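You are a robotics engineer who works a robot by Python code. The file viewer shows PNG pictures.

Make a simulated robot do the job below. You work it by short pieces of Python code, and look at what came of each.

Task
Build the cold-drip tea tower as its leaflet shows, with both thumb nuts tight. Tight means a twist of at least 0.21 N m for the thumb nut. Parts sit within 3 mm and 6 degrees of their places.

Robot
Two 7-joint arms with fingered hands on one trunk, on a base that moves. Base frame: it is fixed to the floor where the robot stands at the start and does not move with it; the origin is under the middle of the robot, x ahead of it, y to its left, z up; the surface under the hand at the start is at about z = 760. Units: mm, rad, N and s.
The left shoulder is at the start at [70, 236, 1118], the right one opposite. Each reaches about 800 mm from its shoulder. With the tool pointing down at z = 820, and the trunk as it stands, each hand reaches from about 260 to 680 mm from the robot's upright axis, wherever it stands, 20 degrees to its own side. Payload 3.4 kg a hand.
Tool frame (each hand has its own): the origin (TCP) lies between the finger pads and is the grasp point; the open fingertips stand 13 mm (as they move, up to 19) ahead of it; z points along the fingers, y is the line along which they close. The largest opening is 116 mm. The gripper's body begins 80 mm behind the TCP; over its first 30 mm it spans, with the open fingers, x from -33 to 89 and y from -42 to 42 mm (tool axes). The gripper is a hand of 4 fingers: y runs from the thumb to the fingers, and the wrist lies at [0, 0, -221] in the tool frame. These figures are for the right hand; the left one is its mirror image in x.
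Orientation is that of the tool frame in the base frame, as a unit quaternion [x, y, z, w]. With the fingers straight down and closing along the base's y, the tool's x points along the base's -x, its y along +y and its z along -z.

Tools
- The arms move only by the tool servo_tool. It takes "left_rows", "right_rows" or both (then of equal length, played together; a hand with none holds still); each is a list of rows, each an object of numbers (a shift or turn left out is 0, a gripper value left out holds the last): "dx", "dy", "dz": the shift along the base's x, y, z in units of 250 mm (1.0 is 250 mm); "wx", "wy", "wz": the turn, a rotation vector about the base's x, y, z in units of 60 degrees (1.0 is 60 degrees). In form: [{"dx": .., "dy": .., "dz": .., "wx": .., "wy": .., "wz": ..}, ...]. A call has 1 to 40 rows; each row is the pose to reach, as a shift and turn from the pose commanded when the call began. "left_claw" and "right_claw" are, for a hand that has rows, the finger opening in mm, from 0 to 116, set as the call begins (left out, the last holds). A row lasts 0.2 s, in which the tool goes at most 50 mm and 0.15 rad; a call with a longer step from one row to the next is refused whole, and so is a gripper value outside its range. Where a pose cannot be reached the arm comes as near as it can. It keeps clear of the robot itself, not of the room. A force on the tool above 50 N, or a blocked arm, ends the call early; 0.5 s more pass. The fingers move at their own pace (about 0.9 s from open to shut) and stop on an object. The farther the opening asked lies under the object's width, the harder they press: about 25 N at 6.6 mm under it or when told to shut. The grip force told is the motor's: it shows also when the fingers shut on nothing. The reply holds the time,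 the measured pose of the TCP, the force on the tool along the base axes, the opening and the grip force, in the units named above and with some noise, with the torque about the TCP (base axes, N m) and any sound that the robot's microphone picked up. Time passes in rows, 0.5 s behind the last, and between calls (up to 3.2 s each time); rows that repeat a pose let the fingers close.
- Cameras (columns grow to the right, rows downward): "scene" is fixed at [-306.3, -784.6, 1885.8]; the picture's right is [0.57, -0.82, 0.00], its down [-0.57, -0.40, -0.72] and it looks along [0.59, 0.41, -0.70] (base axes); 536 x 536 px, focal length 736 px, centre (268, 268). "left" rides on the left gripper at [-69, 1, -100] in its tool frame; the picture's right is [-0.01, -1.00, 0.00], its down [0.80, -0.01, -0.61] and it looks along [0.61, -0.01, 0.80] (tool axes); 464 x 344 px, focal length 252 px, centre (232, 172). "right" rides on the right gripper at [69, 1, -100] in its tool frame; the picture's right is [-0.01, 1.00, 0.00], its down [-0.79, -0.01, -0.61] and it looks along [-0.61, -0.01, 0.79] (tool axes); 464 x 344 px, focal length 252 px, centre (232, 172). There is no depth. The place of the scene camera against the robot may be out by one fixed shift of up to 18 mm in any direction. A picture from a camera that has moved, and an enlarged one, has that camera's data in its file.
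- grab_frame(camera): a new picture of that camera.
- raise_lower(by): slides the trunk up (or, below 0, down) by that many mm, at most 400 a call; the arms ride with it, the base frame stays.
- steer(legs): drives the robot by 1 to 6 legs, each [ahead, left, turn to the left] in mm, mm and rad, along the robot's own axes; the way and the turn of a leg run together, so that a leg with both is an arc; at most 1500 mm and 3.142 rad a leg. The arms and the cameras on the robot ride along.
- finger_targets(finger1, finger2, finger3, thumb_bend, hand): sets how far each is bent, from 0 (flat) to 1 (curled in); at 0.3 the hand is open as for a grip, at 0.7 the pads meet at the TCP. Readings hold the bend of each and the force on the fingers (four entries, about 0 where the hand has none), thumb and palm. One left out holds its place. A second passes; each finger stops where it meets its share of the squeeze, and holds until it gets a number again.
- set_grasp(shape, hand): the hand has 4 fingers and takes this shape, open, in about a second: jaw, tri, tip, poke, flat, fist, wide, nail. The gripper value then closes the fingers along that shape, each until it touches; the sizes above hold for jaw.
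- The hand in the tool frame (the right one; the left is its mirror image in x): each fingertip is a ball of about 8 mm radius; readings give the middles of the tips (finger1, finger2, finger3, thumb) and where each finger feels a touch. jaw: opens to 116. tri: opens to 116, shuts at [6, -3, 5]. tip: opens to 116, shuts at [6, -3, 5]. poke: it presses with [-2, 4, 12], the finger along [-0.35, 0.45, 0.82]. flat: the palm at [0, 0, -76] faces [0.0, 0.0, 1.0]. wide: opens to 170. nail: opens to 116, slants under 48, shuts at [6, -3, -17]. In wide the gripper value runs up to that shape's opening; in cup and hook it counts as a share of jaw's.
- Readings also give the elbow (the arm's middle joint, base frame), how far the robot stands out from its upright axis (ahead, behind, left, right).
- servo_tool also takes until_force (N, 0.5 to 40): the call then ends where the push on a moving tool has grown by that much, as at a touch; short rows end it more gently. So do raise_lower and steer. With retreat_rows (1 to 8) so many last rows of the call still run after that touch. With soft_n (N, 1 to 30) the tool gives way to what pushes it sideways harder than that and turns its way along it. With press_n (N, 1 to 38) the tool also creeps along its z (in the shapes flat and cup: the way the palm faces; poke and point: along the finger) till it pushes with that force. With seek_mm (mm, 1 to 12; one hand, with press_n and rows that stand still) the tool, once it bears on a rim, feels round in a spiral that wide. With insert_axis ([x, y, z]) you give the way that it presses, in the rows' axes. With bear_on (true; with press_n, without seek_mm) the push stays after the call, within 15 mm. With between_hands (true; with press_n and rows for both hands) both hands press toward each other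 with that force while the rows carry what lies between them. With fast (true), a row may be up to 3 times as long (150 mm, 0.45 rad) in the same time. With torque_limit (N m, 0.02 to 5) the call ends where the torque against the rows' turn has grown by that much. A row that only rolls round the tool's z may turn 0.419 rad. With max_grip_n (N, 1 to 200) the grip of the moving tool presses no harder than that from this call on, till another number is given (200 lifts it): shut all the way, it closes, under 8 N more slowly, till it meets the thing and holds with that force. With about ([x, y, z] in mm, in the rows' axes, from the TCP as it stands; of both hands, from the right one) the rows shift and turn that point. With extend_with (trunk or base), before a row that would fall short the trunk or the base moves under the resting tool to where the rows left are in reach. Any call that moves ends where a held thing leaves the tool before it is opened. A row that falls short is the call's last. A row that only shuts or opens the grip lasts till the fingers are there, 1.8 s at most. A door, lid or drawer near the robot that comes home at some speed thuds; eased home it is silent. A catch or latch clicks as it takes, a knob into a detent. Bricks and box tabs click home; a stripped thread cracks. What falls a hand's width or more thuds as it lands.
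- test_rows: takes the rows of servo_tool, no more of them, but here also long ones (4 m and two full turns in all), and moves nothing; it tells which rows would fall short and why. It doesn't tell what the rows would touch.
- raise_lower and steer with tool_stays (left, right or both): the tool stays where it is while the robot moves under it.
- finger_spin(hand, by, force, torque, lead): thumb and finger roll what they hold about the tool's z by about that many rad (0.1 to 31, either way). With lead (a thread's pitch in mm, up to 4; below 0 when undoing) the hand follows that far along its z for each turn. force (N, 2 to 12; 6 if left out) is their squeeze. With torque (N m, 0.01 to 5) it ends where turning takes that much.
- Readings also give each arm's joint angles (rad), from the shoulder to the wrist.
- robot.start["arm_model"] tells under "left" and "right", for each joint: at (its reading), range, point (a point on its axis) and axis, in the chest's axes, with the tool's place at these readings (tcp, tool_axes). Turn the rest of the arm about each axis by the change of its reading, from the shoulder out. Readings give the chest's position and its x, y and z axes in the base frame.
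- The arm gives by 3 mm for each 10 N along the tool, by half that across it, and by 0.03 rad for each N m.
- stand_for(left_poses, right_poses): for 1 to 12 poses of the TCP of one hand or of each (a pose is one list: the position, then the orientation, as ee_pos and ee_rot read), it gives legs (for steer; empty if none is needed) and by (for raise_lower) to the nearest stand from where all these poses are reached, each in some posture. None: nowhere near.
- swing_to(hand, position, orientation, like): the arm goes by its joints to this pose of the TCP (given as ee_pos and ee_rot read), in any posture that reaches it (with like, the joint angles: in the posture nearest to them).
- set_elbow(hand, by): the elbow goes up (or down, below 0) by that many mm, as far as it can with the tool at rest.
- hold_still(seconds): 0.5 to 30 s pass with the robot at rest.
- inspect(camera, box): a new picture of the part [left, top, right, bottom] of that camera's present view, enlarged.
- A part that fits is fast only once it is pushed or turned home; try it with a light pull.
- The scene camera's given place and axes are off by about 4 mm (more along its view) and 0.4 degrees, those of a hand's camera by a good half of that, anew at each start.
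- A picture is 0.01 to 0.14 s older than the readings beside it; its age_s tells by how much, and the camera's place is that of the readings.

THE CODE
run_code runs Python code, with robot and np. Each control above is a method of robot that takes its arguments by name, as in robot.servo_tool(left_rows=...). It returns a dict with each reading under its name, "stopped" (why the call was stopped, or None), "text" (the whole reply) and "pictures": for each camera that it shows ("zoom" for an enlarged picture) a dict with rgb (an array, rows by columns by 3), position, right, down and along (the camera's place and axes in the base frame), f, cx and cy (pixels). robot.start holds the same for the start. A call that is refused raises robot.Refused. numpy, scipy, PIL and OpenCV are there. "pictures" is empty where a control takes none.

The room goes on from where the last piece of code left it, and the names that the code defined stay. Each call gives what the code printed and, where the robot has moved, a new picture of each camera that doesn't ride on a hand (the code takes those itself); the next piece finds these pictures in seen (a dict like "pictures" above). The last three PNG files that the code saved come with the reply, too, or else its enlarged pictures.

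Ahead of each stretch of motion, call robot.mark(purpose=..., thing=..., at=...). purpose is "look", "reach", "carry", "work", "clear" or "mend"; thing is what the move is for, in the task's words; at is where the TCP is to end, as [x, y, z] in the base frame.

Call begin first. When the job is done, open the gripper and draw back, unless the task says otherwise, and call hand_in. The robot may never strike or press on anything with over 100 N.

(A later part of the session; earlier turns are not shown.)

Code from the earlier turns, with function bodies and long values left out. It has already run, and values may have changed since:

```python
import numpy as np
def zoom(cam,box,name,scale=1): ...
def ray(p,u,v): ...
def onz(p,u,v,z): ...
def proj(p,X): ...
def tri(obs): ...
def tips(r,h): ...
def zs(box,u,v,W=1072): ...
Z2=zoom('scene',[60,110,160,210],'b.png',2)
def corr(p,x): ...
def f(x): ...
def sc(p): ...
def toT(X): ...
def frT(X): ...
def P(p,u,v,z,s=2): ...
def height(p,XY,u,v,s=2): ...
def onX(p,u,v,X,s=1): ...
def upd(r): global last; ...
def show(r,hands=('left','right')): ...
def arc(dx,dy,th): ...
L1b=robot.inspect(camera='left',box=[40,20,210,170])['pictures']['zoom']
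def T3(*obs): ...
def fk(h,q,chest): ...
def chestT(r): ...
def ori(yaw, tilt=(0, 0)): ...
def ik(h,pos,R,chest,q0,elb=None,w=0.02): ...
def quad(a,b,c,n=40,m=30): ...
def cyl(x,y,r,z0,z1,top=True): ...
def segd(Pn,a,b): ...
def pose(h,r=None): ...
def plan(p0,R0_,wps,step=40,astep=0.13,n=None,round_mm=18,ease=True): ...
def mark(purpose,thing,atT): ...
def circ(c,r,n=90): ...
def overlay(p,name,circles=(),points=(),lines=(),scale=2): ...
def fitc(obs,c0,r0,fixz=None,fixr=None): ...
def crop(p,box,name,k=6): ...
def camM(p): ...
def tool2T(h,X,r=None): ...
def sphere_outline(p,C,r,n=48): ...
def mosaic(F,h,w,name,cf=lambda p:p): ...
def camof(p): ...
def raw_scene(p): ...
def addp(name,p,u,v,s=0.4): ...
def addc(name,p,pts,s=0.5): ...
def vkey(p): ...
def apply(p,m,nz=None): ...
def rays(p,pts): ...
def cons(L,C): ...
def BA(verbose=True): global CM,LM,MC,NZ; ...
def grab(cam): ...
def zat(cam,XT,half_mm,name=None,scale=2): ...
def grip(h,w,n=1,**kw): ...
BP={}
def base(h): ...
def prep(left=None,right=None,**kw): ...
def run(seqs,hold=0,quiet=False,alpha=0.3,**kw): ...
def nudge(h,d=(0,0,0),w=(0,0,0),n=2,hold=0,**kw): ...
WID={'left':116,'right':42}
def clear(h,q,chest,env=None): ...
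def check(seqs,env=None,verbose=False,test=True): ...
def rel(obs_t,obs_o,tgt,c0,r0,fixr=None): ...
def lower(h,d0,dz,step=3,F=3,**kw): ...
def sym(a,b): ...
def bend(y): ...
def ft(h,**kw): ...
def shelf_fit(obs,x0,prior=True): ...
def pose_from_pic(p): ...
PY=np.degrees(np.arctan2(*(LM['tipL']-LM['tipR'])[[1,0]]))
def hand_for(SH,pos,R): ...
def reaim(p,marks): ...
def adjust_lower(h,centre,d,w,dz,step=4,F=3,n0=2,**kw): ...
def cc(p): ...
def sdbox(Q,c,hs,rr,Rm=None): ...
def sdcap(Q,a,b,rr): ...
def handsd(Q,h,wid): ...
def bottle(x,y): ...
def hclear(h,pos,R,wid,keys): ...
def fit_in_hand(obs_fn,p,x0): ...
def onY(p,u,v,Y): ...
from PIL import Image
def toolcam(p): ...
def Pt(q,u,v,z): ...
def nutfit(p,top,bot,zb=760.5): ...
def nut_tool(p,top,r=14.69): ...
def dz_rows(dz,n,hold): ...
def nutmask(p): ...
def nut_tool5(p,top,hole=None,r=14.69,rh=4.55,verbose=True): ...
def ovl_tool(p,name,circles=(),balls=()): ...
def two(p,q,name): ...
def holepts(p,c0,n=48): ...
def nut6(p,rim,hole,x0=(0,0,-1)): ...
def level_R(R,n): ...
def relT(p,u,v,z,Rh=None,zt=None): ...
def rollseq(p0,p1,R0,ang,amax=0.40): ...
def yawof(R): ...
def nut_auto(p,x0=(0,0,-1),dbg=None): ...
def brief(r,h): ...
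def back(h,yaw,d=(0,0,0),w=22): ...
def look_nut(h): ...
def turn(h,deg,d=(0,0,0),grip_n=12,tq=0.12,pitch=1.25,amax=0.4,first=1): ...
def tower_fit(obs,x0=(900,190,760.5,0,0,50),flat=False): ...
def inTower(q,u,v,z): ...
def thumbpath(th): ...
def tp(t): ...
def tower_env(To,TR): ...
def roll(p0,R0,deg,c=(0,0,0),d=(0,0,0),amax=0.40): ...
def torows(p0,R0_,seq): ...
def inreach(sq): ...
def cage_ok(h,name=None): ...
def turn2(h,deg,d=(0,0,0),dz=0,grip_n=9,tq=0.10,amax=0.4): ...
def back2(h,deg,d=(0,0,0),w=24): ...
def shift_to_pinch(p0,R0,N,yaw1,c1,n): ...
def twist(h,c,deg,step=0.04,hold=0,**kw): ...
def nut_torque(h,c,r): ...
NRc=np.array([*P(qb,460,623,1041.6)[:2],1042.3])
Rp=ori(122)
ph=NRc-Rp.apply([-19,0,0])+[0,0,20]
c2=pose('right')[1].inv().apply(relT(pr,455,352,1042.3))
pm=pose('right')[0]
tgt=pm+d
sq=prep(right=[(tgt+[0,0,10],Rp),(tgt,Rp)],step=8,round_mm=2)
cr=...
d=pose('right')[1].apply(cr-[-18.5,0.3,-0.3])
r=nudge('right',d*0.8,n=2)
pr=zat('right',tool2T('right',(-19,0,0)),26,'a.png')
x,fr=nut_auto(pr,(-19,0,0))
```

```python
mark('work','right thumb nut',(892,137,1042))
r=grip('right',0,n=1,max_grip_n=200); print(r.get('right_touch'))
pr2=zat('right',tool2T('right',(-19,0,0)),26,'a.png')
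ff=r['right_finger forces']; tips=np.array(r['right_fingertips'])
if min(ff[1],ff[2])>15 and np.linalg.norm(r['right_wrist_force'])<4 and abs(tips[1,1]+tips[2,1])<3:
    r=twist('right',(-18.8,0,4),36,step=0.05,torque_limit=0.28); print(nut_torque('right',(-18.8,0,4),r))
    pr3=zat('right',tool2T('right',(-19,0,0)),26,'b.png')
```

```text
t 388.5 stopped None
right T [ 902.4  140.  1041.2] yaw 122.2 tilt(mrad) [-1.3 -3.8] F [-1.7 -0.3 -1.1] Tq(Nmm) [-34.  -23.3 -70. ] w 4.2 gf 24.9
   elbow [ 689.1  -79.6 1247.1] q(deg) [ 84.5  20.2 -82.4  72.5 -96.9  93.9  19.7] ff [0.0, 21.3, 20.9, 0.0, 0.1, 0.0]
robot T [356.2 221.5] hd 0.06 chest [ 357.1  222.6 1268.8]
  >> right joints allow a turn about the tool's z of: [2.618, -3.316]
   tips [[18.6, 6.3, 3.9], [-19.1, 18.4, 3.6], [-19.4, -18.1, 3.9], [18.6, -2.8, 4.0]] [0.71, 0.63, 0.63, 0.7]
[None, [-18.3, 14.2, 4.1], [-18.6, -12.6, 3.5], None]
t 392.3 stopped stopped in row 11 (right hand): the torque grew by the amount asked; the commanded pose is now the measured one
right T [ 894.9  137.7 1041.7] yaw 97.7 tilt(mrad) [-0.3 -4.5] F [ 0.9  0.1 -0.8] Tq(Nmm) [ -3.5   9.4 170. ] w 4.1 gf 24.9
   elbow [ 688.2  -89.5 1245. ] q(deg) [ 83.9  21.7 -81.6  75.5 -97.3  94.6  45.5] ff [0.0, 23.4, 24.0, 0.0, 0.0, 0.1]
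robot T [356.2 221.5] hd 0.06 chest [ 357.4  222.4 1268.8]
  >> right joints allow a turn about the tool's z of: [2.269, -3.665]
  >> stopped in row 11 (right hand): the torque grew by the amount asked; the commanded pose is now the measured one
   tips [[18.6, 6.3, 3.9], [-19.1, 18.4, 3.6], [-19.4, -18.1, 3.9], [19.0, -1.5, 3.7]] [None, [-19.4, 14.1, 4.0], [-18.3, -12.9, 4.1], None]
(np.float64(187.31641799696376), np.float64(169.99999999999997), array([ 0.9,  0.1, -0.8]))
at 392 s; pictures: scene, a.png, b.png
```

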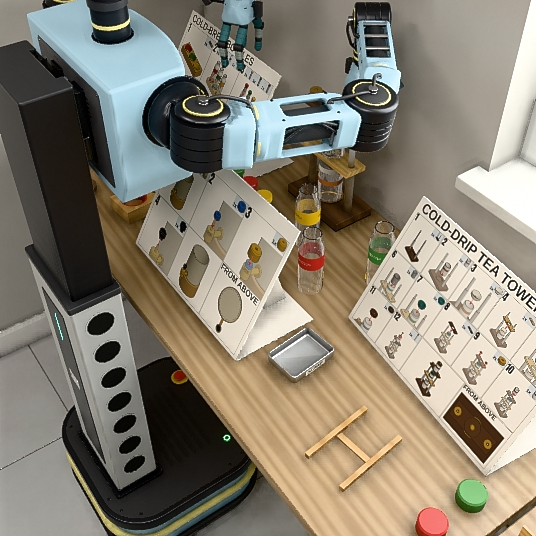

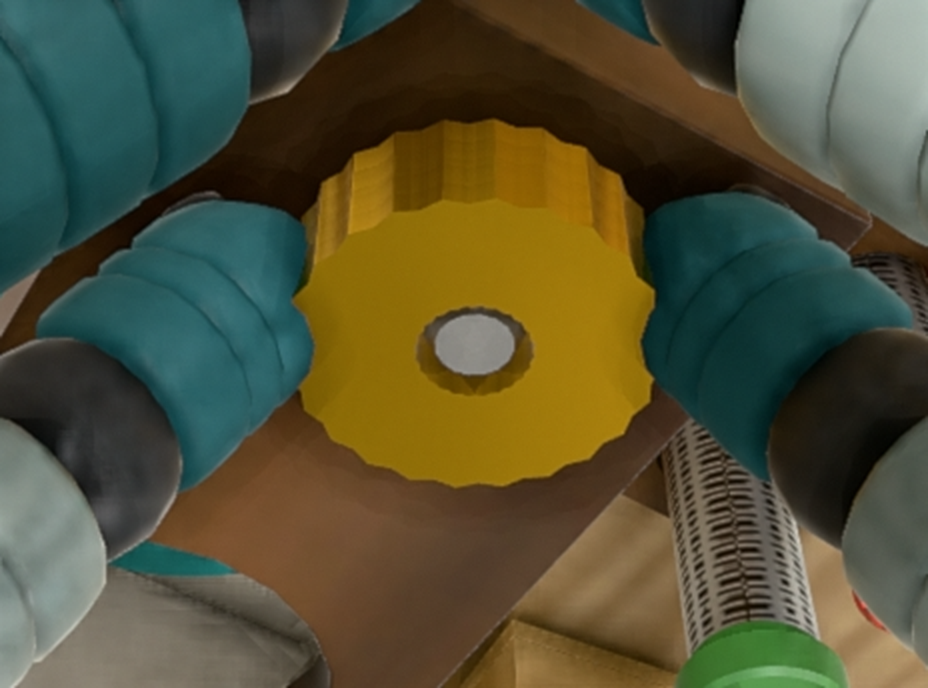

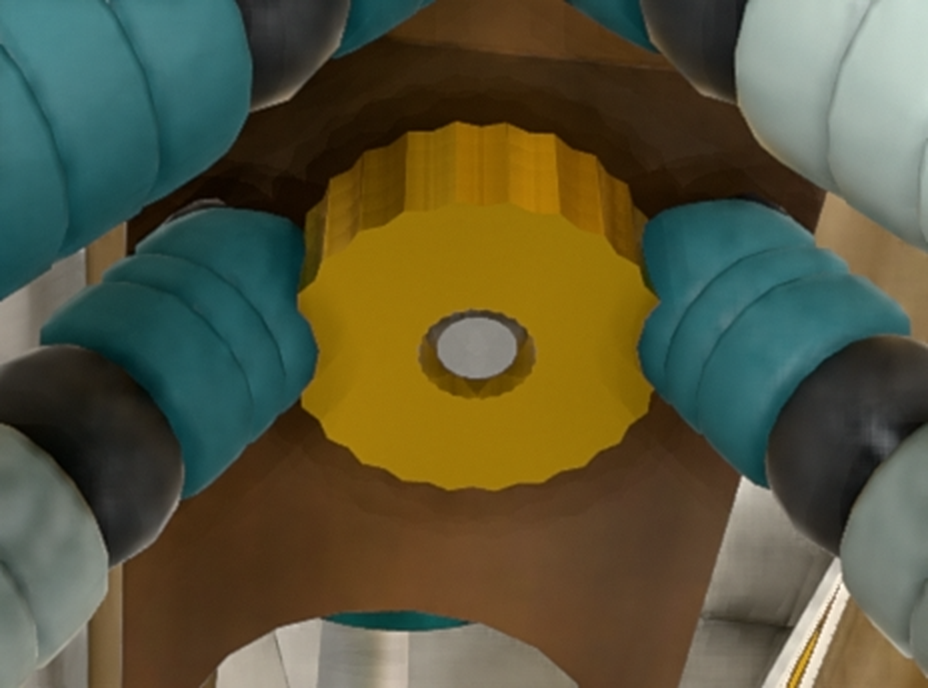

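```python
r=twist('right',(-18.8,0,4),14,step=0.04,torque_limit=0.18)
res=[nut_torque('right',(-18.8,0,4),r)[0]]
for i in range(2):
    r=upd(robot.hold_still(seconds=0.5)); a=nut_torque('right',(-18.8,0,4),r); res.append(a[0]); print(r['time'],round(a[0]),round(a[1]),a[2],toT(r['right_mean force']))
print(np.round(res),np.mean(res))
pr4=zat('right',tool2T('right',(-19,0,0)),26,'b.png')
```

```text
t 394.0 stopped stopped in row 5 (right hand): the torque grew by the amount asked; the commanded pose is now the measured one
right T [ 893.2  138.1 1041.3] yaw 90.6 tilt(mrad) [-3.4 -4.9] F [-0.4 -1.3 -0.2] Tq(Nmm) [-24.6 -19.8 290. ] w 4.1 gf 24.6
   elbow [ 688.5  -90.9 1246.8] q(deg) [ 83.7  22.  -81.4  76.1 -97.4  94.8  52.8] ff [0.0, 25.1, 24.8, 0.0, 0.0, 0.1]
robot T [356.2 221.5] hd 0.06 chest [ 357.1  222.3 1268.8]
  >> right joints allow a turn about the tool's z of: [2.094, -3.84]
  >> stopped in row 5 (right hand): the torque grew by the amount asked; the commanded pose is now the measured one
   tips [[18.6, 6.3, 3.9], [-19.1, 18.4, 3.6], [-19.4, -18.1, 3.9], [19.0, -1.5, 3.7]] [None, [-18.6, 14.0, 3.7], [-18.3, -13.5, 4.5], None]
394.5 272 270 [ 0.1 -1.2 -1.4] [ 0.2 -0.6 -1.5]
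395.0 289 270 [ 1.   0.2 -0.7] [ 0.3 -1.1 -1.4]
[283. 272. 289.] 281.33601800539554
at 395 s; pictures: scene, b.png
```

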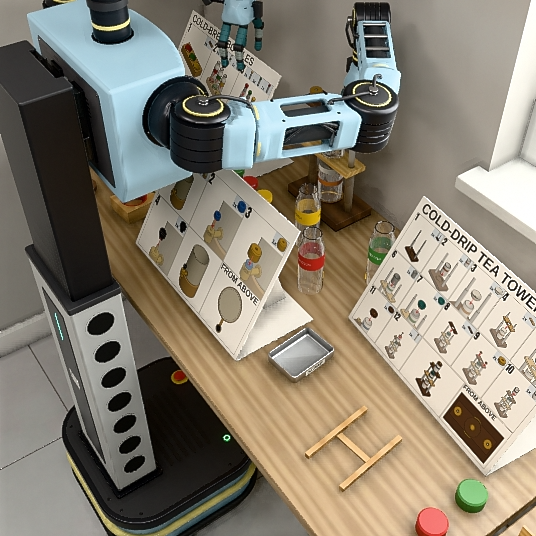

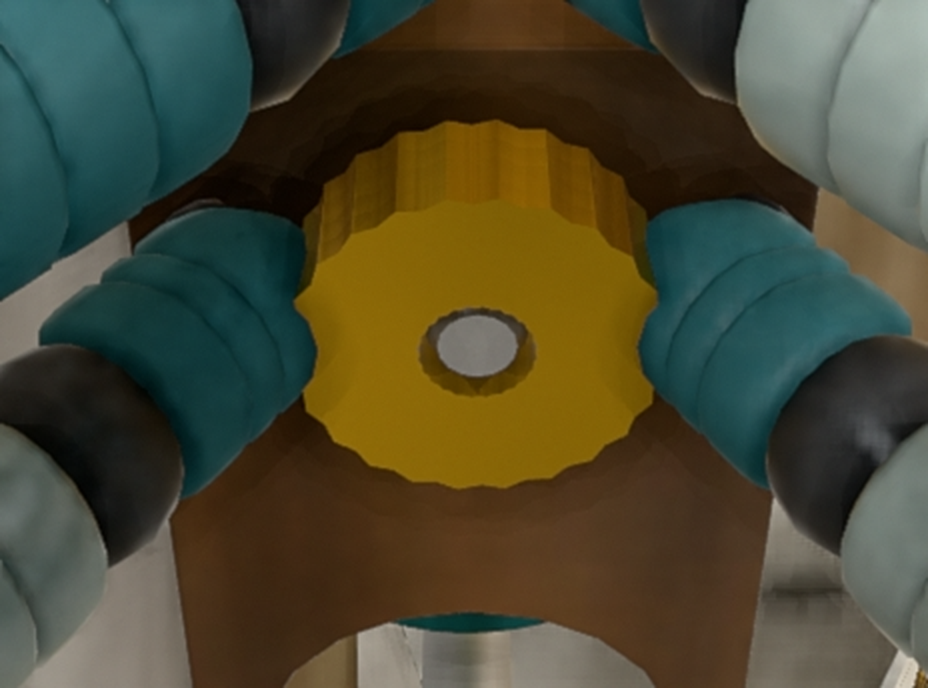

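```python
s0=dict(robot.start['pictures']['scene']); s1=grab('scene')
box=(285,160,335,245)
im=np.hstack([np.array(Image.fromarray(p['rgb']).crop(box).resize((600,1020),Image.LANCZOS)) for p in (s0,s1)]); Image.fromarray(im).save('a.png')
olds=[(k,v.get('cam'),v['rd']['time'] if 'rd' in v else None,round(v['f'])) for k,v in list(globals().items()) if isinstance(v,dict) and 'rgb' in v and 'f' in v]
print(sorted([o for o in olds if o[2] is None or o[2]<265],key=lambda o:(o[2] or 0)))
```

```text
[('S0', None, None, 736), ('L0', 'left', None, 252), ('Rz1', 'right', None, 510), ('Rz2', 'right', None, 405), ('Lz1', 'left', None, 334), ('Z1', None, None, 3947), ('Z2', None, None, 3947), ('Z3', None, None, 3289), ('S', None, None, 736), ('Za', None, None, 1716), ('Zb', None, None, 1973), ('L1', 'left', None, 252), ('R1a', 'right', None, 542), ('R1b', 'right', None, 377), ('L1a', 'left', None, 443), ('L1b', 'left', None, 578), ('S1', None, None, 736), ('L2', 'left', None, 252), ('R2', 'right', None, 252), ('R3', 'right', None, 252), ('L3', 'left', None, 252), ('Sw', None, None, 6578), ('Zb2', 'scene', None, 1973), ('s0', None, None, 736), ('R2a', 'right', 7.5, 1114), ('R2b', 'right', 7.5, 1258), ('R2c', 'right', 7.5, 1409), ('R2d', 'right', 7.5, 1054), ('R2e', 'right', 7.5, 1294), ('L2a', 'left', 7.5, 1257), ('L2b', 'left', 7.5, 1421), ('L2c', 'left', 7.5, 1695), ('R3a', 'right', 12.6, 536), ('L3a', 'left', 12.6, 1548), ('L3b', 'left', 12.6, 774), ('R3b', 'right', 12.6, 835), ('R3c', 'right', 12.6, 928), ('R4', 'right', 21.2, 252), ('L4', 'left', 21.2, 252), ('R4a', 'right', 21.2, 636), ('R4b', 'right', 21.2, 646), ('R4c', 'right', 21.2, 1170), ('L4a', 'left', 21.2, 1057), ('R4d', 'right', 21.2, 487), ('R5', 'right', 23.3, 252), ('R5a', 'right', 23.3, 628), ('L5a', 'left', 23.3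, 1647), ('R6a', 'right', 25.2, 609), ('L6a', 'left', 25.2, 1647), ('Sf', 'scene', 25.2, 8054), ('Ss', 'scene', 25.2, 2779), ('Sn', 'scene', 25.2, 11781), ('R7a', 'right', 28.4, 1093), ('L7a', 'left', 28.4, 1398), ('R7b', 'right', 28.4, 1098), ('R7c', 'right', 28.4, 1734), ('R8', 'right', 34.1, 252), ('R8a', 'right', 34.1, 646), ('Sg', 'scene', 34.1, 5126), ('R8b', 'right', 34.1, 501), ('R9a', 'right', 44.2, 482), ('L9a', 'left', 44.2, 1602), ('S9', 'scene', 44.2, 7739), ('R10a', 'right', 46.7, 440), ('L10a', 'left', 46.7, 1624), ('S10', 'scene', 46.7, 7739), ('R11a', 'right', 49.9, 1063), ('L11a', 'left', 49.9, 1480), ('R12', 'right', 54.8, 252), ('R12a', 'right', 54.8, 412), ('S12', 'scene', 54.8, 3060), ('S13', 'scene', 58.7, 4244), ('R13', 'right', 59.8, 252), ('R14', 'right', 65.8, 252), ('S14', 'scene', 65.8, 3759), ('R15', 'right', 67.3, 252), ('R15a', 'right', 67.3, 252), ('S15', 'scene', 67.3, 3183), ('R15b', 'right', 67.3, 704), ('R16', 'right', 73.3, 252), ('L16a', 'left', 73.3, 726), ('S16', 'scene', 73.3, 4755), ('R16a', 'right', 73.3, 696), ('R16b', 'right', 73.3, 498), ('R16c', 'right', 73.3, 594), ('R17', 'right', 75.8, 252), ('L17a', 'left', 75.8, 959), ('R17a', 'right', 75.8, 922), ('R17b', 'right', 75.8, 594), ('R18', 'right', 79.9, 252), ('L18a', 'left', 79.9, 767), ('S18', 'scene', 79.9, 5406), ('R19', 'right', 83.4, 252), ('L19a', 'left', 83.4, 866), ('S19', 'scene', 83.4, 5638), ('R20', 'right', 86.8, 252), ('L20a', 'left', 86.8, 997), ('R20a', 'right', 86.8, 985), ('R20b', 'right', 86.8, 1885), ('R21', 'right', 90.2, 252), ('R21a', 'right', 90.2, 563), ('S21', 'scene', 90.2, 5638), ('R22a', 'right', 93.3, 436), ('S22', 'scene', 93.3, 6470), ('R23a', 'right', 98.5, 573), ('L23a', 'left', 98.5, 1181), ('S23', 'scene', 98.5, 7590), ('R24a', 'right',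 101.8, 529), ('L24a', 'left', 101.8, 1204), ('S24', 'scene', 101.8, 7590), ('St', 'scene', 101.8, 4199), ('Lt', 'left', 101.8, 2088), ('R25a', 'right', 104.7, 807), ('L25a', 'left', 104.7, 1271), ('R25b', 'right', 104.7, 1827), ('L25b', 'left', 104.7, 1636), ('L26', 'left', 109.2, 252), ('L26a', 'left', 109.2, 606), ('R26a', 'right', 109.2, 410), ('L27a', 'left', 112.2, 419), ('S27', 'scene', 112.2, 8054), ('L28a', 'left', 116.6, 546), ('S28', 'scene', 116.6, 7447), ('L29a', 'left', 121.0, 438), ('S29', 'scene', 121.0, 7447), ('L30a', 'left', 123.6, 731), ('S30', 'scene', 123.6, 5559), ('L31', 'left', 127.0, 252), ('L31a', 'left', 127.0, 642), ('S31', 'scene', 127.0, 4154), ('L32a', 'left', 131.6, 415), ('S32', 'scene', 131.6, 4199), ('L33a', 'left', 135.7, 459), ('S33', 'scene', 135.7, 7309), ('L34a', 'left', 138.5, 436), ('S34', 'scene', 138.5, 7447), ('s_', 'scene', 142.3, 7447), ('L35a', 'left', 142.3, 807), ('S35', 'scene', 142.3, 7447), ('R35a', 'right', 142.3, 407), ('R36', 'right', 146.2, 252), ('S36', 'scene', 146.2, 3908), ('R37', 'right', 152.4, 252), ('L37a', 'left', 152.4, 824), ('R37b', 'right', 152.4, 1044), ('R37a', 'right', 152.4, 483), ('R38b', 'right', 153.2, 1035), ('R38a', 'right', 153.2, 479), ('L38a', 'left', 153.2, 1147), ('L39a', 'left', 156.6, 860), ('R39b', 'right', 156.6, 1044), ('R39a', 'right', 156.6, 774), ('L40a', 'left', 159.2, 718), ('R40a', 'right', 159.2, 522), ('Sn1', 'scene', 163.4, 11781), ('R41', 'right', 163.4, 252), ('L41', 'left', 163.4, 252), ('r_', 'right', 175.8, 252), ('l', 'left', 175.8, 252), ('qt', 'right', 183.7, 699), ('pc0', 'left', 252.7, 2542), ('pc1', 'left', 262.5, 2542)]
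at 395 s; pictures: a.png
```

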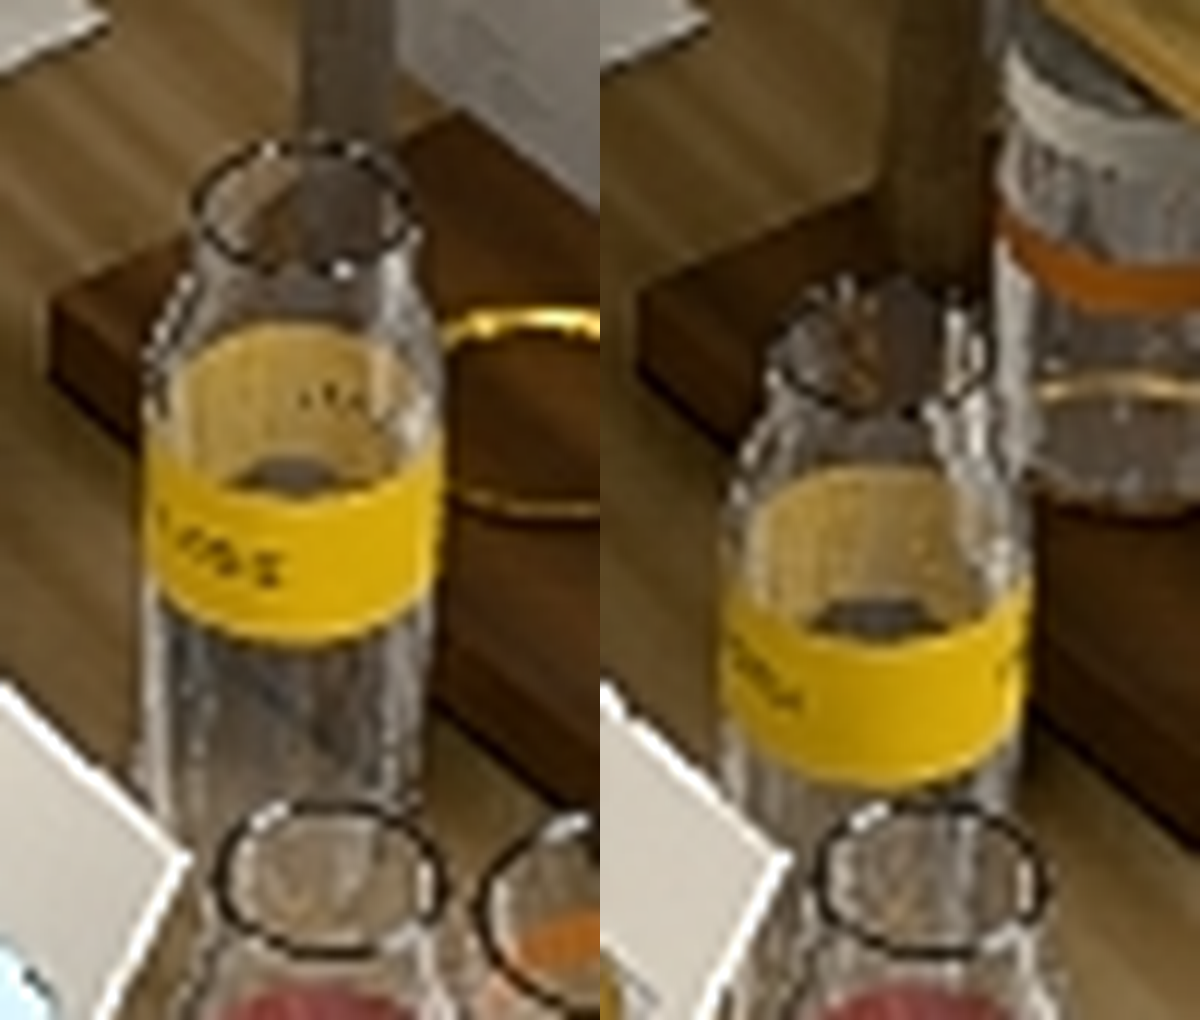

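```python
s0['cam']='scene'; q0=cc(s0); q1=cc(s1)
Y0=P(q0,310.4*2,177.25*2,916); Y1=P(q1,308.3*2,189.0*2,916); print(Y0,Y1,Y0-Y1)
mark('clear','right thumb nut',(893,138,1075))
r=upd(robot.servo_tool(right_rows=[{}]*2,right_claw=44)); BP.clear(); show(r,('right',)); print(r['right_fingertips'])
p0,R0=pose('right'); WID['right']=52; WID['left']=78
sr_=plan(p0,R0,[(p0+[0,0,32],R0),((Y1[0]+5,Y1[1],1075),ori(10)),((Y1[0],Y1[1],1010),ori(-3)),((Y1[0],Y1[1],950),ori(-3))],step=36,round_mm=10)
pl0,Rl0=pose('left'); sl_=plan(pl0,Rl0,[((670,560,1075),ori(122)),((625,598,980),ori(122)),((617,606,905),ori(122))],step=36,round_mm=20,n=len(sr_))
sq={'left':sl_,'right':sr_}; check(sq)
```

```text
[790.7 172.7 916. ] [761.8 142.  916. ] [28.9 30.7 -0. ]
t 396.2 stopped None
right T [ 892.9  138.4 1041.7] yaw 90.4 tilt(mrad) [-3.4 -4.9] F [-0.2  0.3 -0.3] Tq(Nmm) [-38.6  17.7  20. ] w 43.4 gf 0.0
   elbow [ 688.5  -90.9 1246.8] q(deg) [ 83.7  22.  -81.4  76.1 -97.4  94.8  53.3] ff [0.0, 0.0, 0.1, 0.0, 0.0, 0.1]
robot T [356.2 221.5] hd 0.06 chest [ 356.9  222.5 1268.8]
  >> right joints allow a turn about the tool's z of: [2.094, -3.84]
[[18.7, 29.5, 4.5], [-18.9, 30.9, 4.8], [-18.8, -29.6, 4.8], [18.9, -30.0, 6.2]]
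left 18 rows; min clear [((41, 'cam', 'urn'), 17, np.float64(0.0)), ((42, 'cam', 'urn'), 16, np.float64(0.0)), ((44, 'cam', 'urn'), 15, np.float64(0.0))] max err 0.0 end q [  69.  105. -103.  134. -111.   63.   66.] elbow [ 383.  732. 1276.]
right 18 rows; min clear [((18, 'f-19-1', 'posts'), 0, np.float64(0.0)), ((24, 'f-191', 'yellow'), 17, np.float64(0.0)), ((25, 'f-19-1', 'posts'), 4, np.float64(0.0))] max err 0.0 end q [  70.   35.  -86.  109. -108.   88.  168.] elbow [ 655. -143. 1189.]
test: ['every row is in reach']
at 396 s; pictures: scene
```

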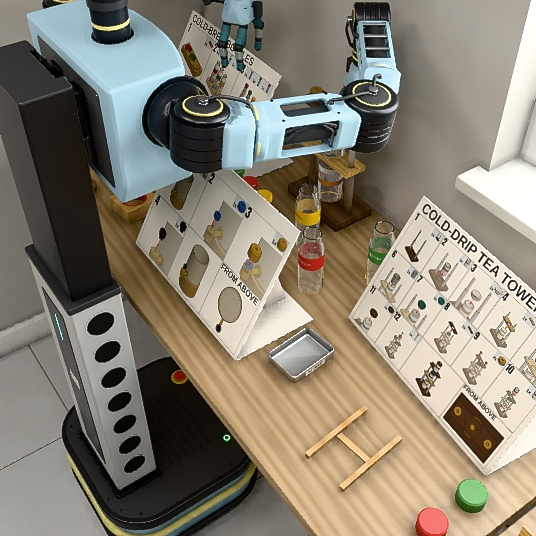

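```python
RB=ori(17)
sr_=plan(p0,R0,[(p0+[0,0,32],R0),((Y1[0]+5,Y1[1],1075),ori(25)),((Y1[0],Y1[1],1010),RB),((Y1[0],Y1[1],945),RB)],step=36,round_mm=10)
sl_=plan(pl0,Rl0,[((670,560,1075),ori(122)),((625,598,980),ori(122)),((617,606,905),ori(122))],step=36,round_mm=20,n=len(sr_))
sq={'left':sl_,'right':sr_}; check(sq)
Rt=ori(42); print(hclear('right',np.array([790.7,172.7,912]),Rt,26,['posts','infusers','urnleaf'])[:4])
mark('mend','yellow bottle',(Y1[0],Y1[1],911))
assert inreach(sq); r=run(sq,right_claw=46,left_claw=72)
pr=zat('right',(Y1[0],Y1[1],905),48,'a.png'); pl=zat('left',(617,606,830),62,'b.png'); pS=zat('scene',(617,606,815),70,'c.png')
```

```text
left 16 rows; min clear [((41, 'cam', 'urn'), 15, np.float64(0.0)), ((42, 'cam', 'urn'), 14, np.float64(0.0)), ((45, 'cam', 'urn'), 13, np.float64(0.0))] max err 0.0 end q [  69.  105. -103.  134. -111.   63.   66.] elbow [ 383.  732. 1276.]
right 16 rows; min clear [((18, 'f-19-1', 'posts'), 0, np.float64(0.0)), ((20, 'f-19-1', 'yellow'), 15, np.float64(0.0)), ((25, 'f-19-1', 'posts'), 3, np.float64(0.0))] max err 0.0 end q [  71.   35.  -87.  109. -108.   87.  148.] elbow [ 655. -143. 1188.]
test: ['every row is in reach']
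[(24.7, 'palm', 'posts'), (31.1, 'fing', 'posts'), (33.5, 'box', 'posts'), (40.1, 'wrist', 'posts')]
t 400.0 stopped None
left T [616.2 605.4 905.2] yaw 122.3 tilt(mrad) [ 0.6 -4.4] F [-0.8  0.   0.1] Tq(Nmm) [15.3 16.3  0. ] w 71.2 gf 0.1
   elbow [ 381.4  730.7 1279.5] q(deg) [  67.   104.2 -102.1  133.8 -111.3   61.6   66.5] ff [0.0, 0.0, 0.1, 0.0, 0.1, 0.1]
right T [759.9 141.  943. ] yaw 16.8 tilt(mrad) [-1.3 -2.5] F [-0.1  0.2  0.6] Tq(Nmm) [ -7.   18.7 -10. ] w 44.8 gf 0.1
   elbow [ 648.7 -144.2 1185.3] q(deg) [  69.5   34.5  -86.4  108.9 -108.6   87.9  147.3] ff [0.0, 0.0, 0.0, 0.0, 0.0, 0.0]
robot T [356.2 221.5] hd 0.06 chest [ 355.7  223.2 1269.3]
  >> left joints allow a turn about the tool's z of: [4.189, -1.745]
  >> right joints allow a turn about the tool's z of: [0.698, -5.585]
at 400 s; pictures: scene, a.png, b.png, c.png
```

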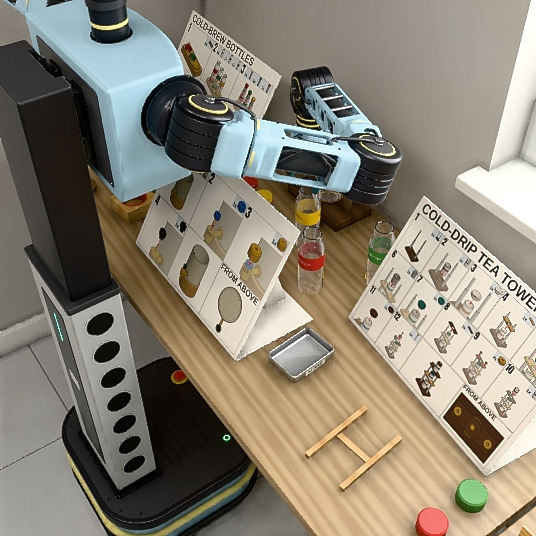

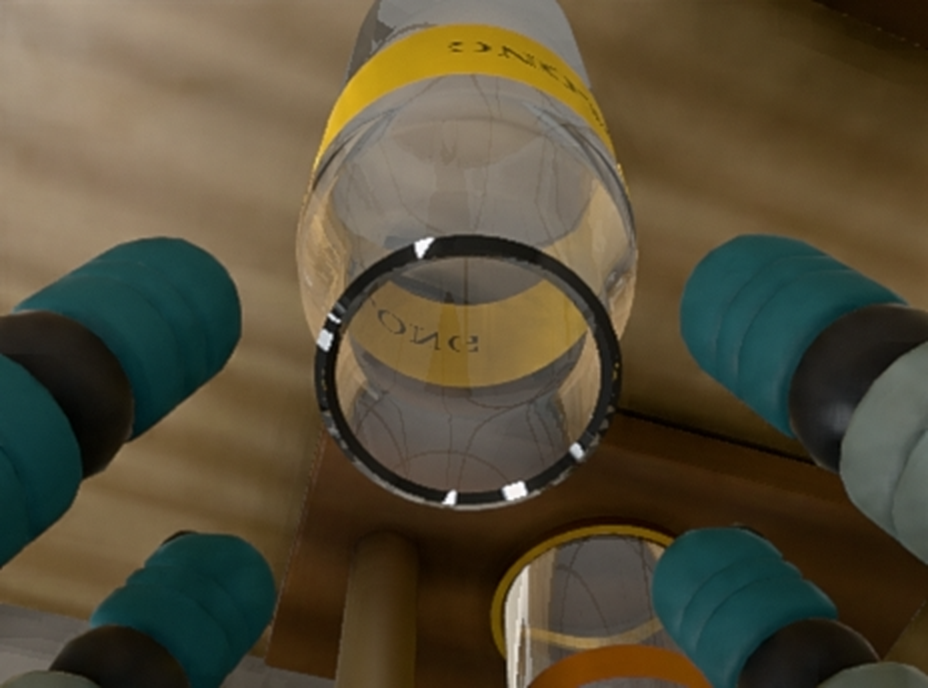

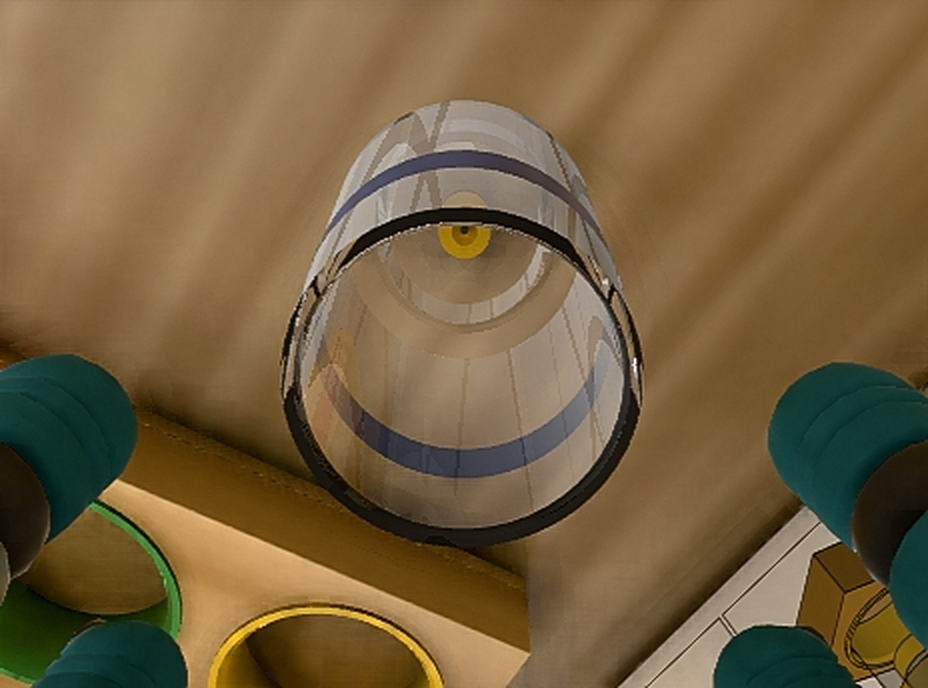

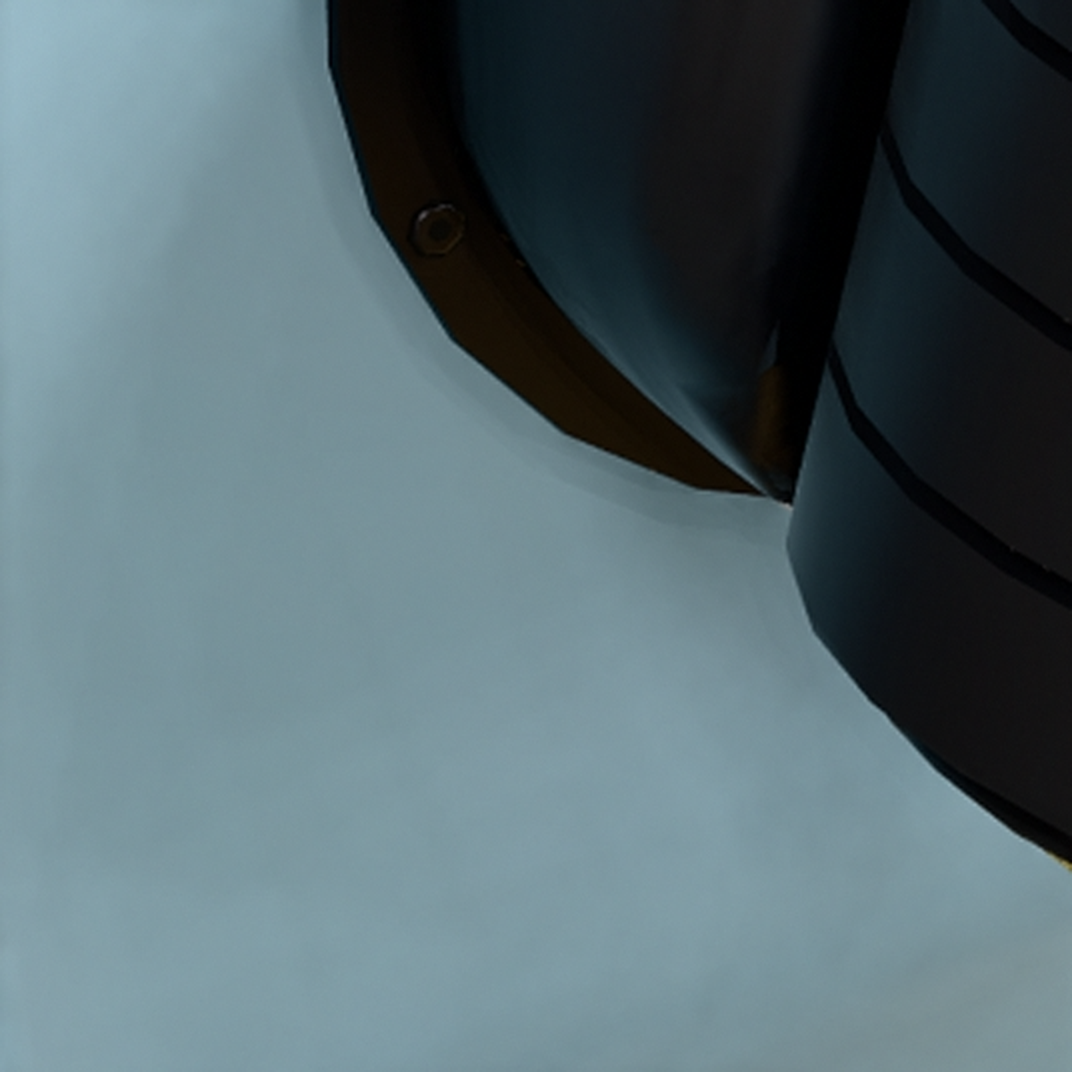

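```python
qy=cc(pr); qg=cc(pl); pSy=zat('scene',(762,142,900),40,'a.png')
yb=fitc([(qy,[(314,372),(622,375),(468,235),(468,511),(359,272),(578,272),(358,470),(578,470)])],(762,142,916),20,fixz=916)
for z in (850,853,856): gb=fitc([(qg,[(280,378),(646,378),(463,207),(463,547)])],(617,606,z),28,fixz=z)
gb=fitc([(qg,[(280,378),(646,378),(463,207),(463,547)])],(617,606,853),28,fixr=28)
print('seat',height(qg,gb[:2],464,233))
print([k for k in PY] if isinstance(PY,dict) else type(PY))
# how the green glass was measured
print(np.round(LM['grim'],1))
```

```text
circle [761.42, 141.9, 916.0, 20.3] rms 0.13
circle [616.84, 605.36, 850.0, 29.78] rms 0.10
circle [616.11, 606.53, 853.0, 29.19] rms 0.10
circle [615.38, 607.71, 856.0, 28.6] rms 0.10
circle [614.63, 608.91, 859.07, 28.0] rms 0.09
seat [614.4 608.8 774.8]
<class 'numpy.float64'>
[904.9  67.  833. ]
at 400 s; pictures: a.png
```

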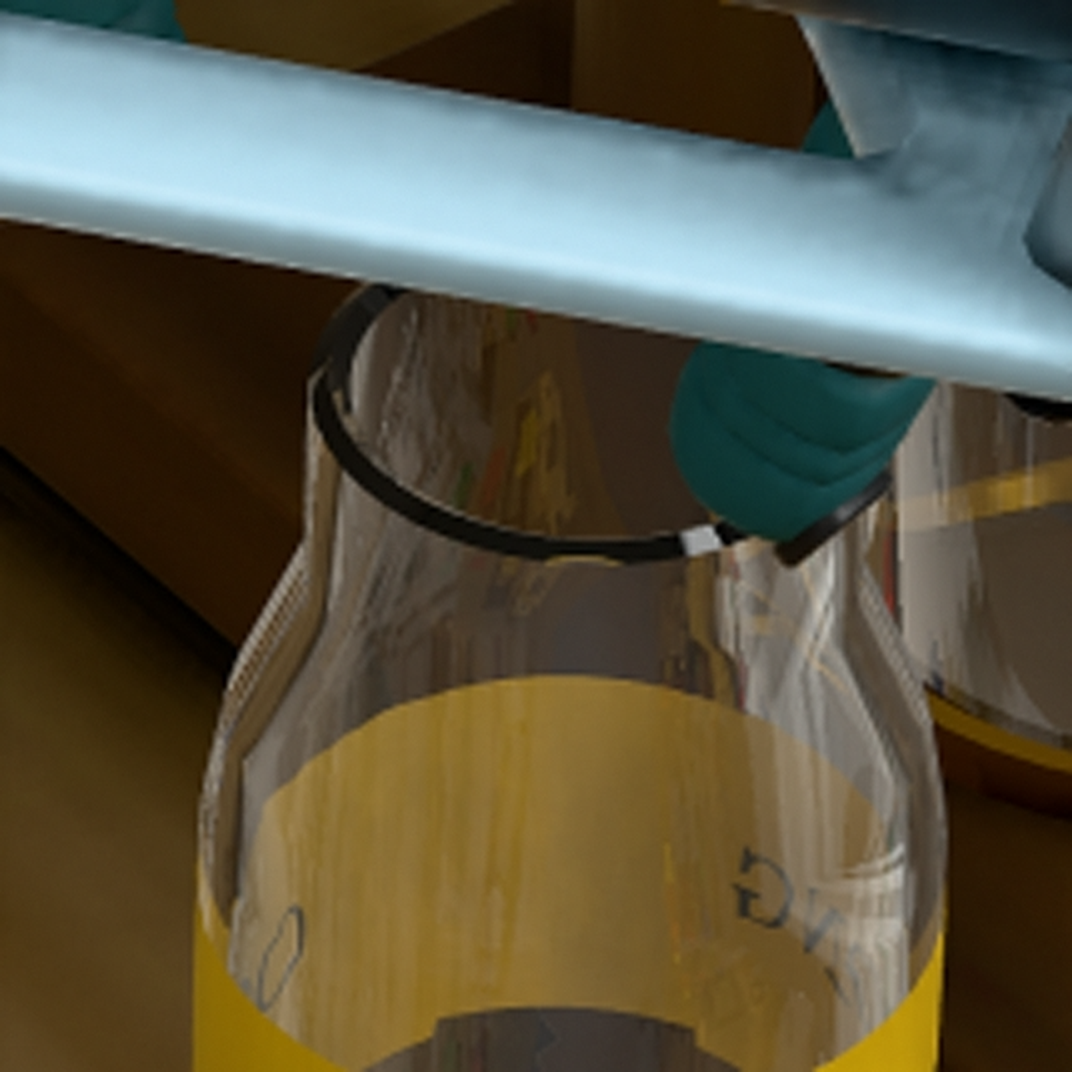

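```python
def crop_at(p,XT,half,name,size=600):
    q=cc(p); uv=proj(q,frT(np.array(XT,float))); x0,y0=int(uv[0]-half),int(uv[1]-half); k=size/(2*half)
    im=Image.fromarray(p['rgb']).crop((x0,y0,x0+2*half,y0+2*half)).resize((size,size),Image.LANCZOS); print(name,x0,y0,k); return np.array(im),(x0,y0,k)
vis=[]
for k,v in list(globals().items()):
    if isinstance(v,dict) and 'rgb' in v and 'f' in v and 'position' in v and not k.startswith('q') and k not in ('pl',):
        try: q=cc(v) if v.get('cam') or True else None
        except Exception as e: continue
        X=frT(np.array([616,607,853.])); dd=(X-q['position'])@q['along']; uv=proj(q,X); Hh,Ww=v['rgb'].shape[:2]
        if dd>0 and 15<uv[0]<Ww-15 and 15<uv[1]<Hh-15: vis.append((round(q['f']/dd,2),k))
print(sorted(vis)[::-1])
```

```text
[(np.float64(3.88), 'pS'), (np.float64(2.14), 'Z2'), (np.float64(1.33), 'L1b'), (np.float64(1.07), 'Zb2'), (np.float64(1.07), 'Zb'), (np.float64(0.58), 'L1'), (np.float64(0.57), 'R18'), (np.float64(0.5), 'R17'), (np.float64(0.49), 'L2'), (np.float64(0.48), 'R37'), (np.float64(0.47), 'R16'), (np.float64(0.46), 'R20'), (np.float64(0.45), 'R41'), (np.float64(0.42), 'gr'), (np.float64(0.4), 's1'), (np.float64(0.4), 's0'), (np.float64(0.4), 'S1'), (np.float64(0.4), 'S0'), (np.float64(0.4), 'S')]
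at 400 s; pictures: none, as the robot has not moved
```

```python
a,ka=crop_at(Z2,(616,607,815),130,'Z2',780); b,kb=crop_at(L1b,(616,607,815),78,'L1b',780)
Image.fromarray(np.hstack([a,b])).save('a.png')
```

```text
Z2 358 77 3.0
L1b 71 17 5.0
at 400 s; pictures: a.png
```

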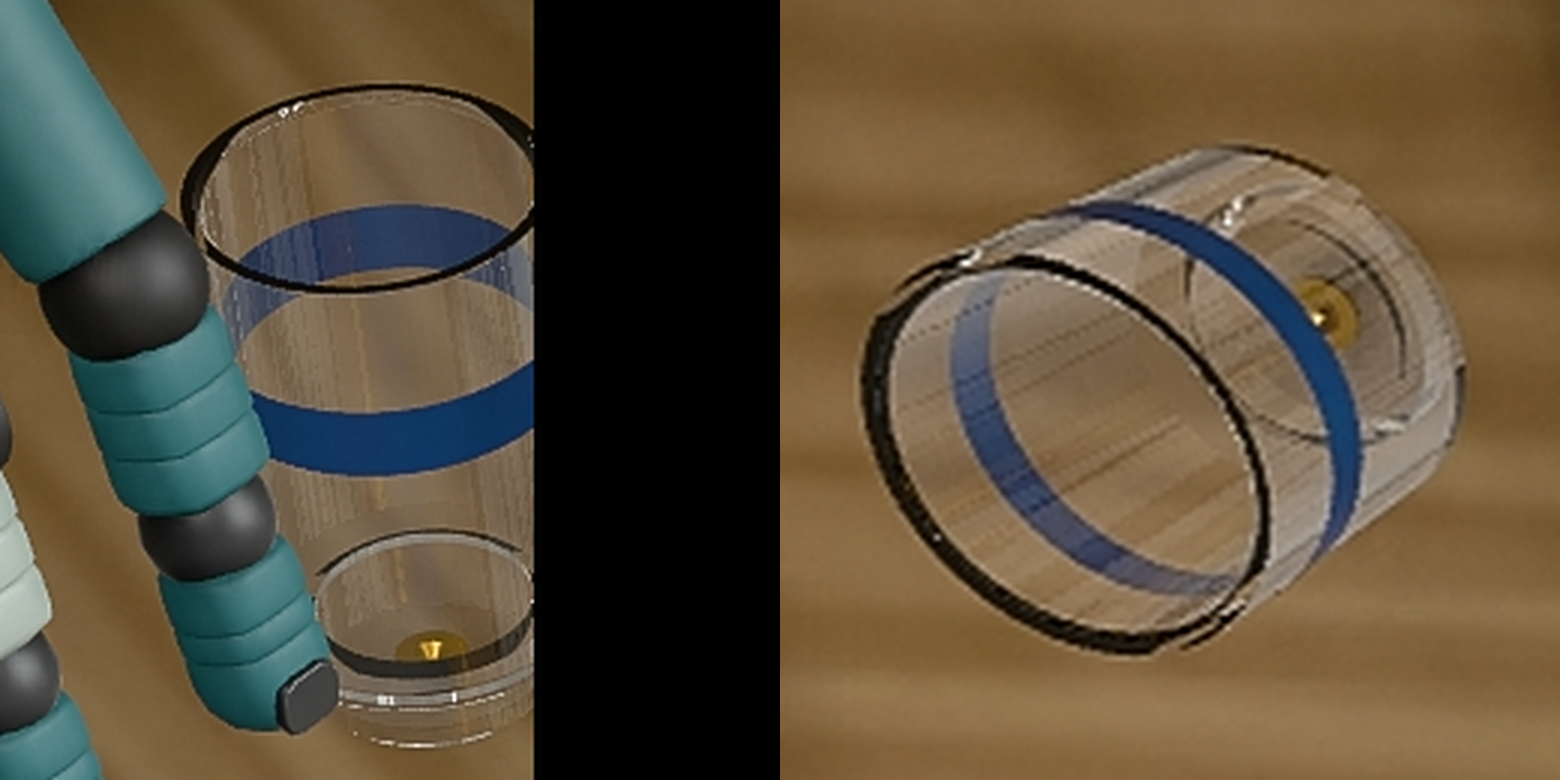

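```python
def un(pts,k,off=0): return [((k[0]+(u-off)/k[2])*2,(k[1]+v/k[2])*2) for u,v in pts]
oZ=un([(181,200),(370,85),(350,294),(250,108),(240,275),(470,100),(470,270)],ka)
oL=un([(861,375),(1020,255),(1270,510),(1110,657),(1200,350),(930,560)],kb,780)
gb=fitc([(qg,[(280,378),(646,378),(463,207),(463,547)]),(cc(Z2),oZ),(cc(L1b),oL)],(617,606,853),28)
print('seat',T3((qg,464,233),(cc(Z2),*un([(431,645)],ka)[0])),T3((qg,464,233),(cc(L1b),*un([(1320,317)],kb,780)[0])))
print('foot',fitc([(cc(Z2),un([(425,748),(365,738),(490,738)],ka))],(616,607,760.5),20,fixz=760.5,fixr=20))
```

```text
circle [615.61, 606.24, 853.68, 29.06] rms 0.62
seat (array([616.1, 606.4, 765.9]), array([0.4, 0.4])) (array([615.8, 605.5, 762.6]), array([0.5, 0.5]))
circle [617.15, 605.63, 760.5, 20.0] rms 0.01
foot [617.2 605.6 760.5  20. ]
at 400 s; pictures: none, as the robot has not moved
```

```python
g=np.array([761.7,141.9,912.5])
sq=prep(right=[(g+[0,0,18],RB),(g,RB)],step=12,round_mm=3); r=run(sq)
pr=zat('right',(761.5,142,912),40,'a.png')
c=pose('right')[0]; print(c-g)
if np.hypot(*(c-g)[:2])<2.5 and np.linalg.norm(r['right_wrist_force'])<2.5:
    r=grip('right',0,n=1,max_grip_n=10); print(r.get('right_touch')); pr=zat('right',(761.5,142,912),40,'b.png')
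```

```text
t 401.4 stopped None
right T [762.9 141.7 912.5] yaw 16.8 tilt(mrad) [-1.3 -2.5] F [-0.  -0.2  0.1] Tq(Nmm) [ 2.4 22.2 30. ] w 44.8 gf 0.0
   elbow [ 647.9 -140.2 1175.1] q(deg) [  66.7   33.5  -88.4  105.9 -111.9   84.6  146.4] ff [0.1, 0.1, 0.0, 0.0, 0.0, 0.1]
robot T [356.2 221.5] hd 0.06 chest [ 355.7  223.3 1269.3]
  >> right joints allow a turn about the tool's z of: [0.524, -5.585]
[ 1.2 -0.2 -0. ]
t 403.1 stopped None
right T [761.4 141.3 912.3] yaw 16.8 tilt(mrad) [ 0.6 -1.9] F [-0.1  0.3  0.3] Tq(Nmm) [9.4 3.5 0. ] w 19.6 gf 7.2
   elbow [ 647.9 -140.2 1175.1] q(deg) [  66.6   33.5  -88.5  106.  -112.    84.5  146.4] ff [4.9, 8.6, 7.4, 0.0, 6.0, 0.0]
robot T [356.2 221.5] hd 0.06 chest [ 355.8  223.2 1269.3]
  >> right joints allow a turn about the tool's z of: [0.524, -5.585]
   tips [[18.6, 15.9, 4.5], [-19.2, 19.6, 5.5], [-19.5, -20.2, 4.7], [17.7, -15.4, 4.4]] [0.64, 0.62, 0.62, 0.64]
[[13.0, 13.5, 3.8], [-15.4, 15.2, 5.6], [-13.6, -14.9, 5.4], [13.9, -11.0, 4.6]]
at 403 s; pictures: scene, a.png, b.png
```

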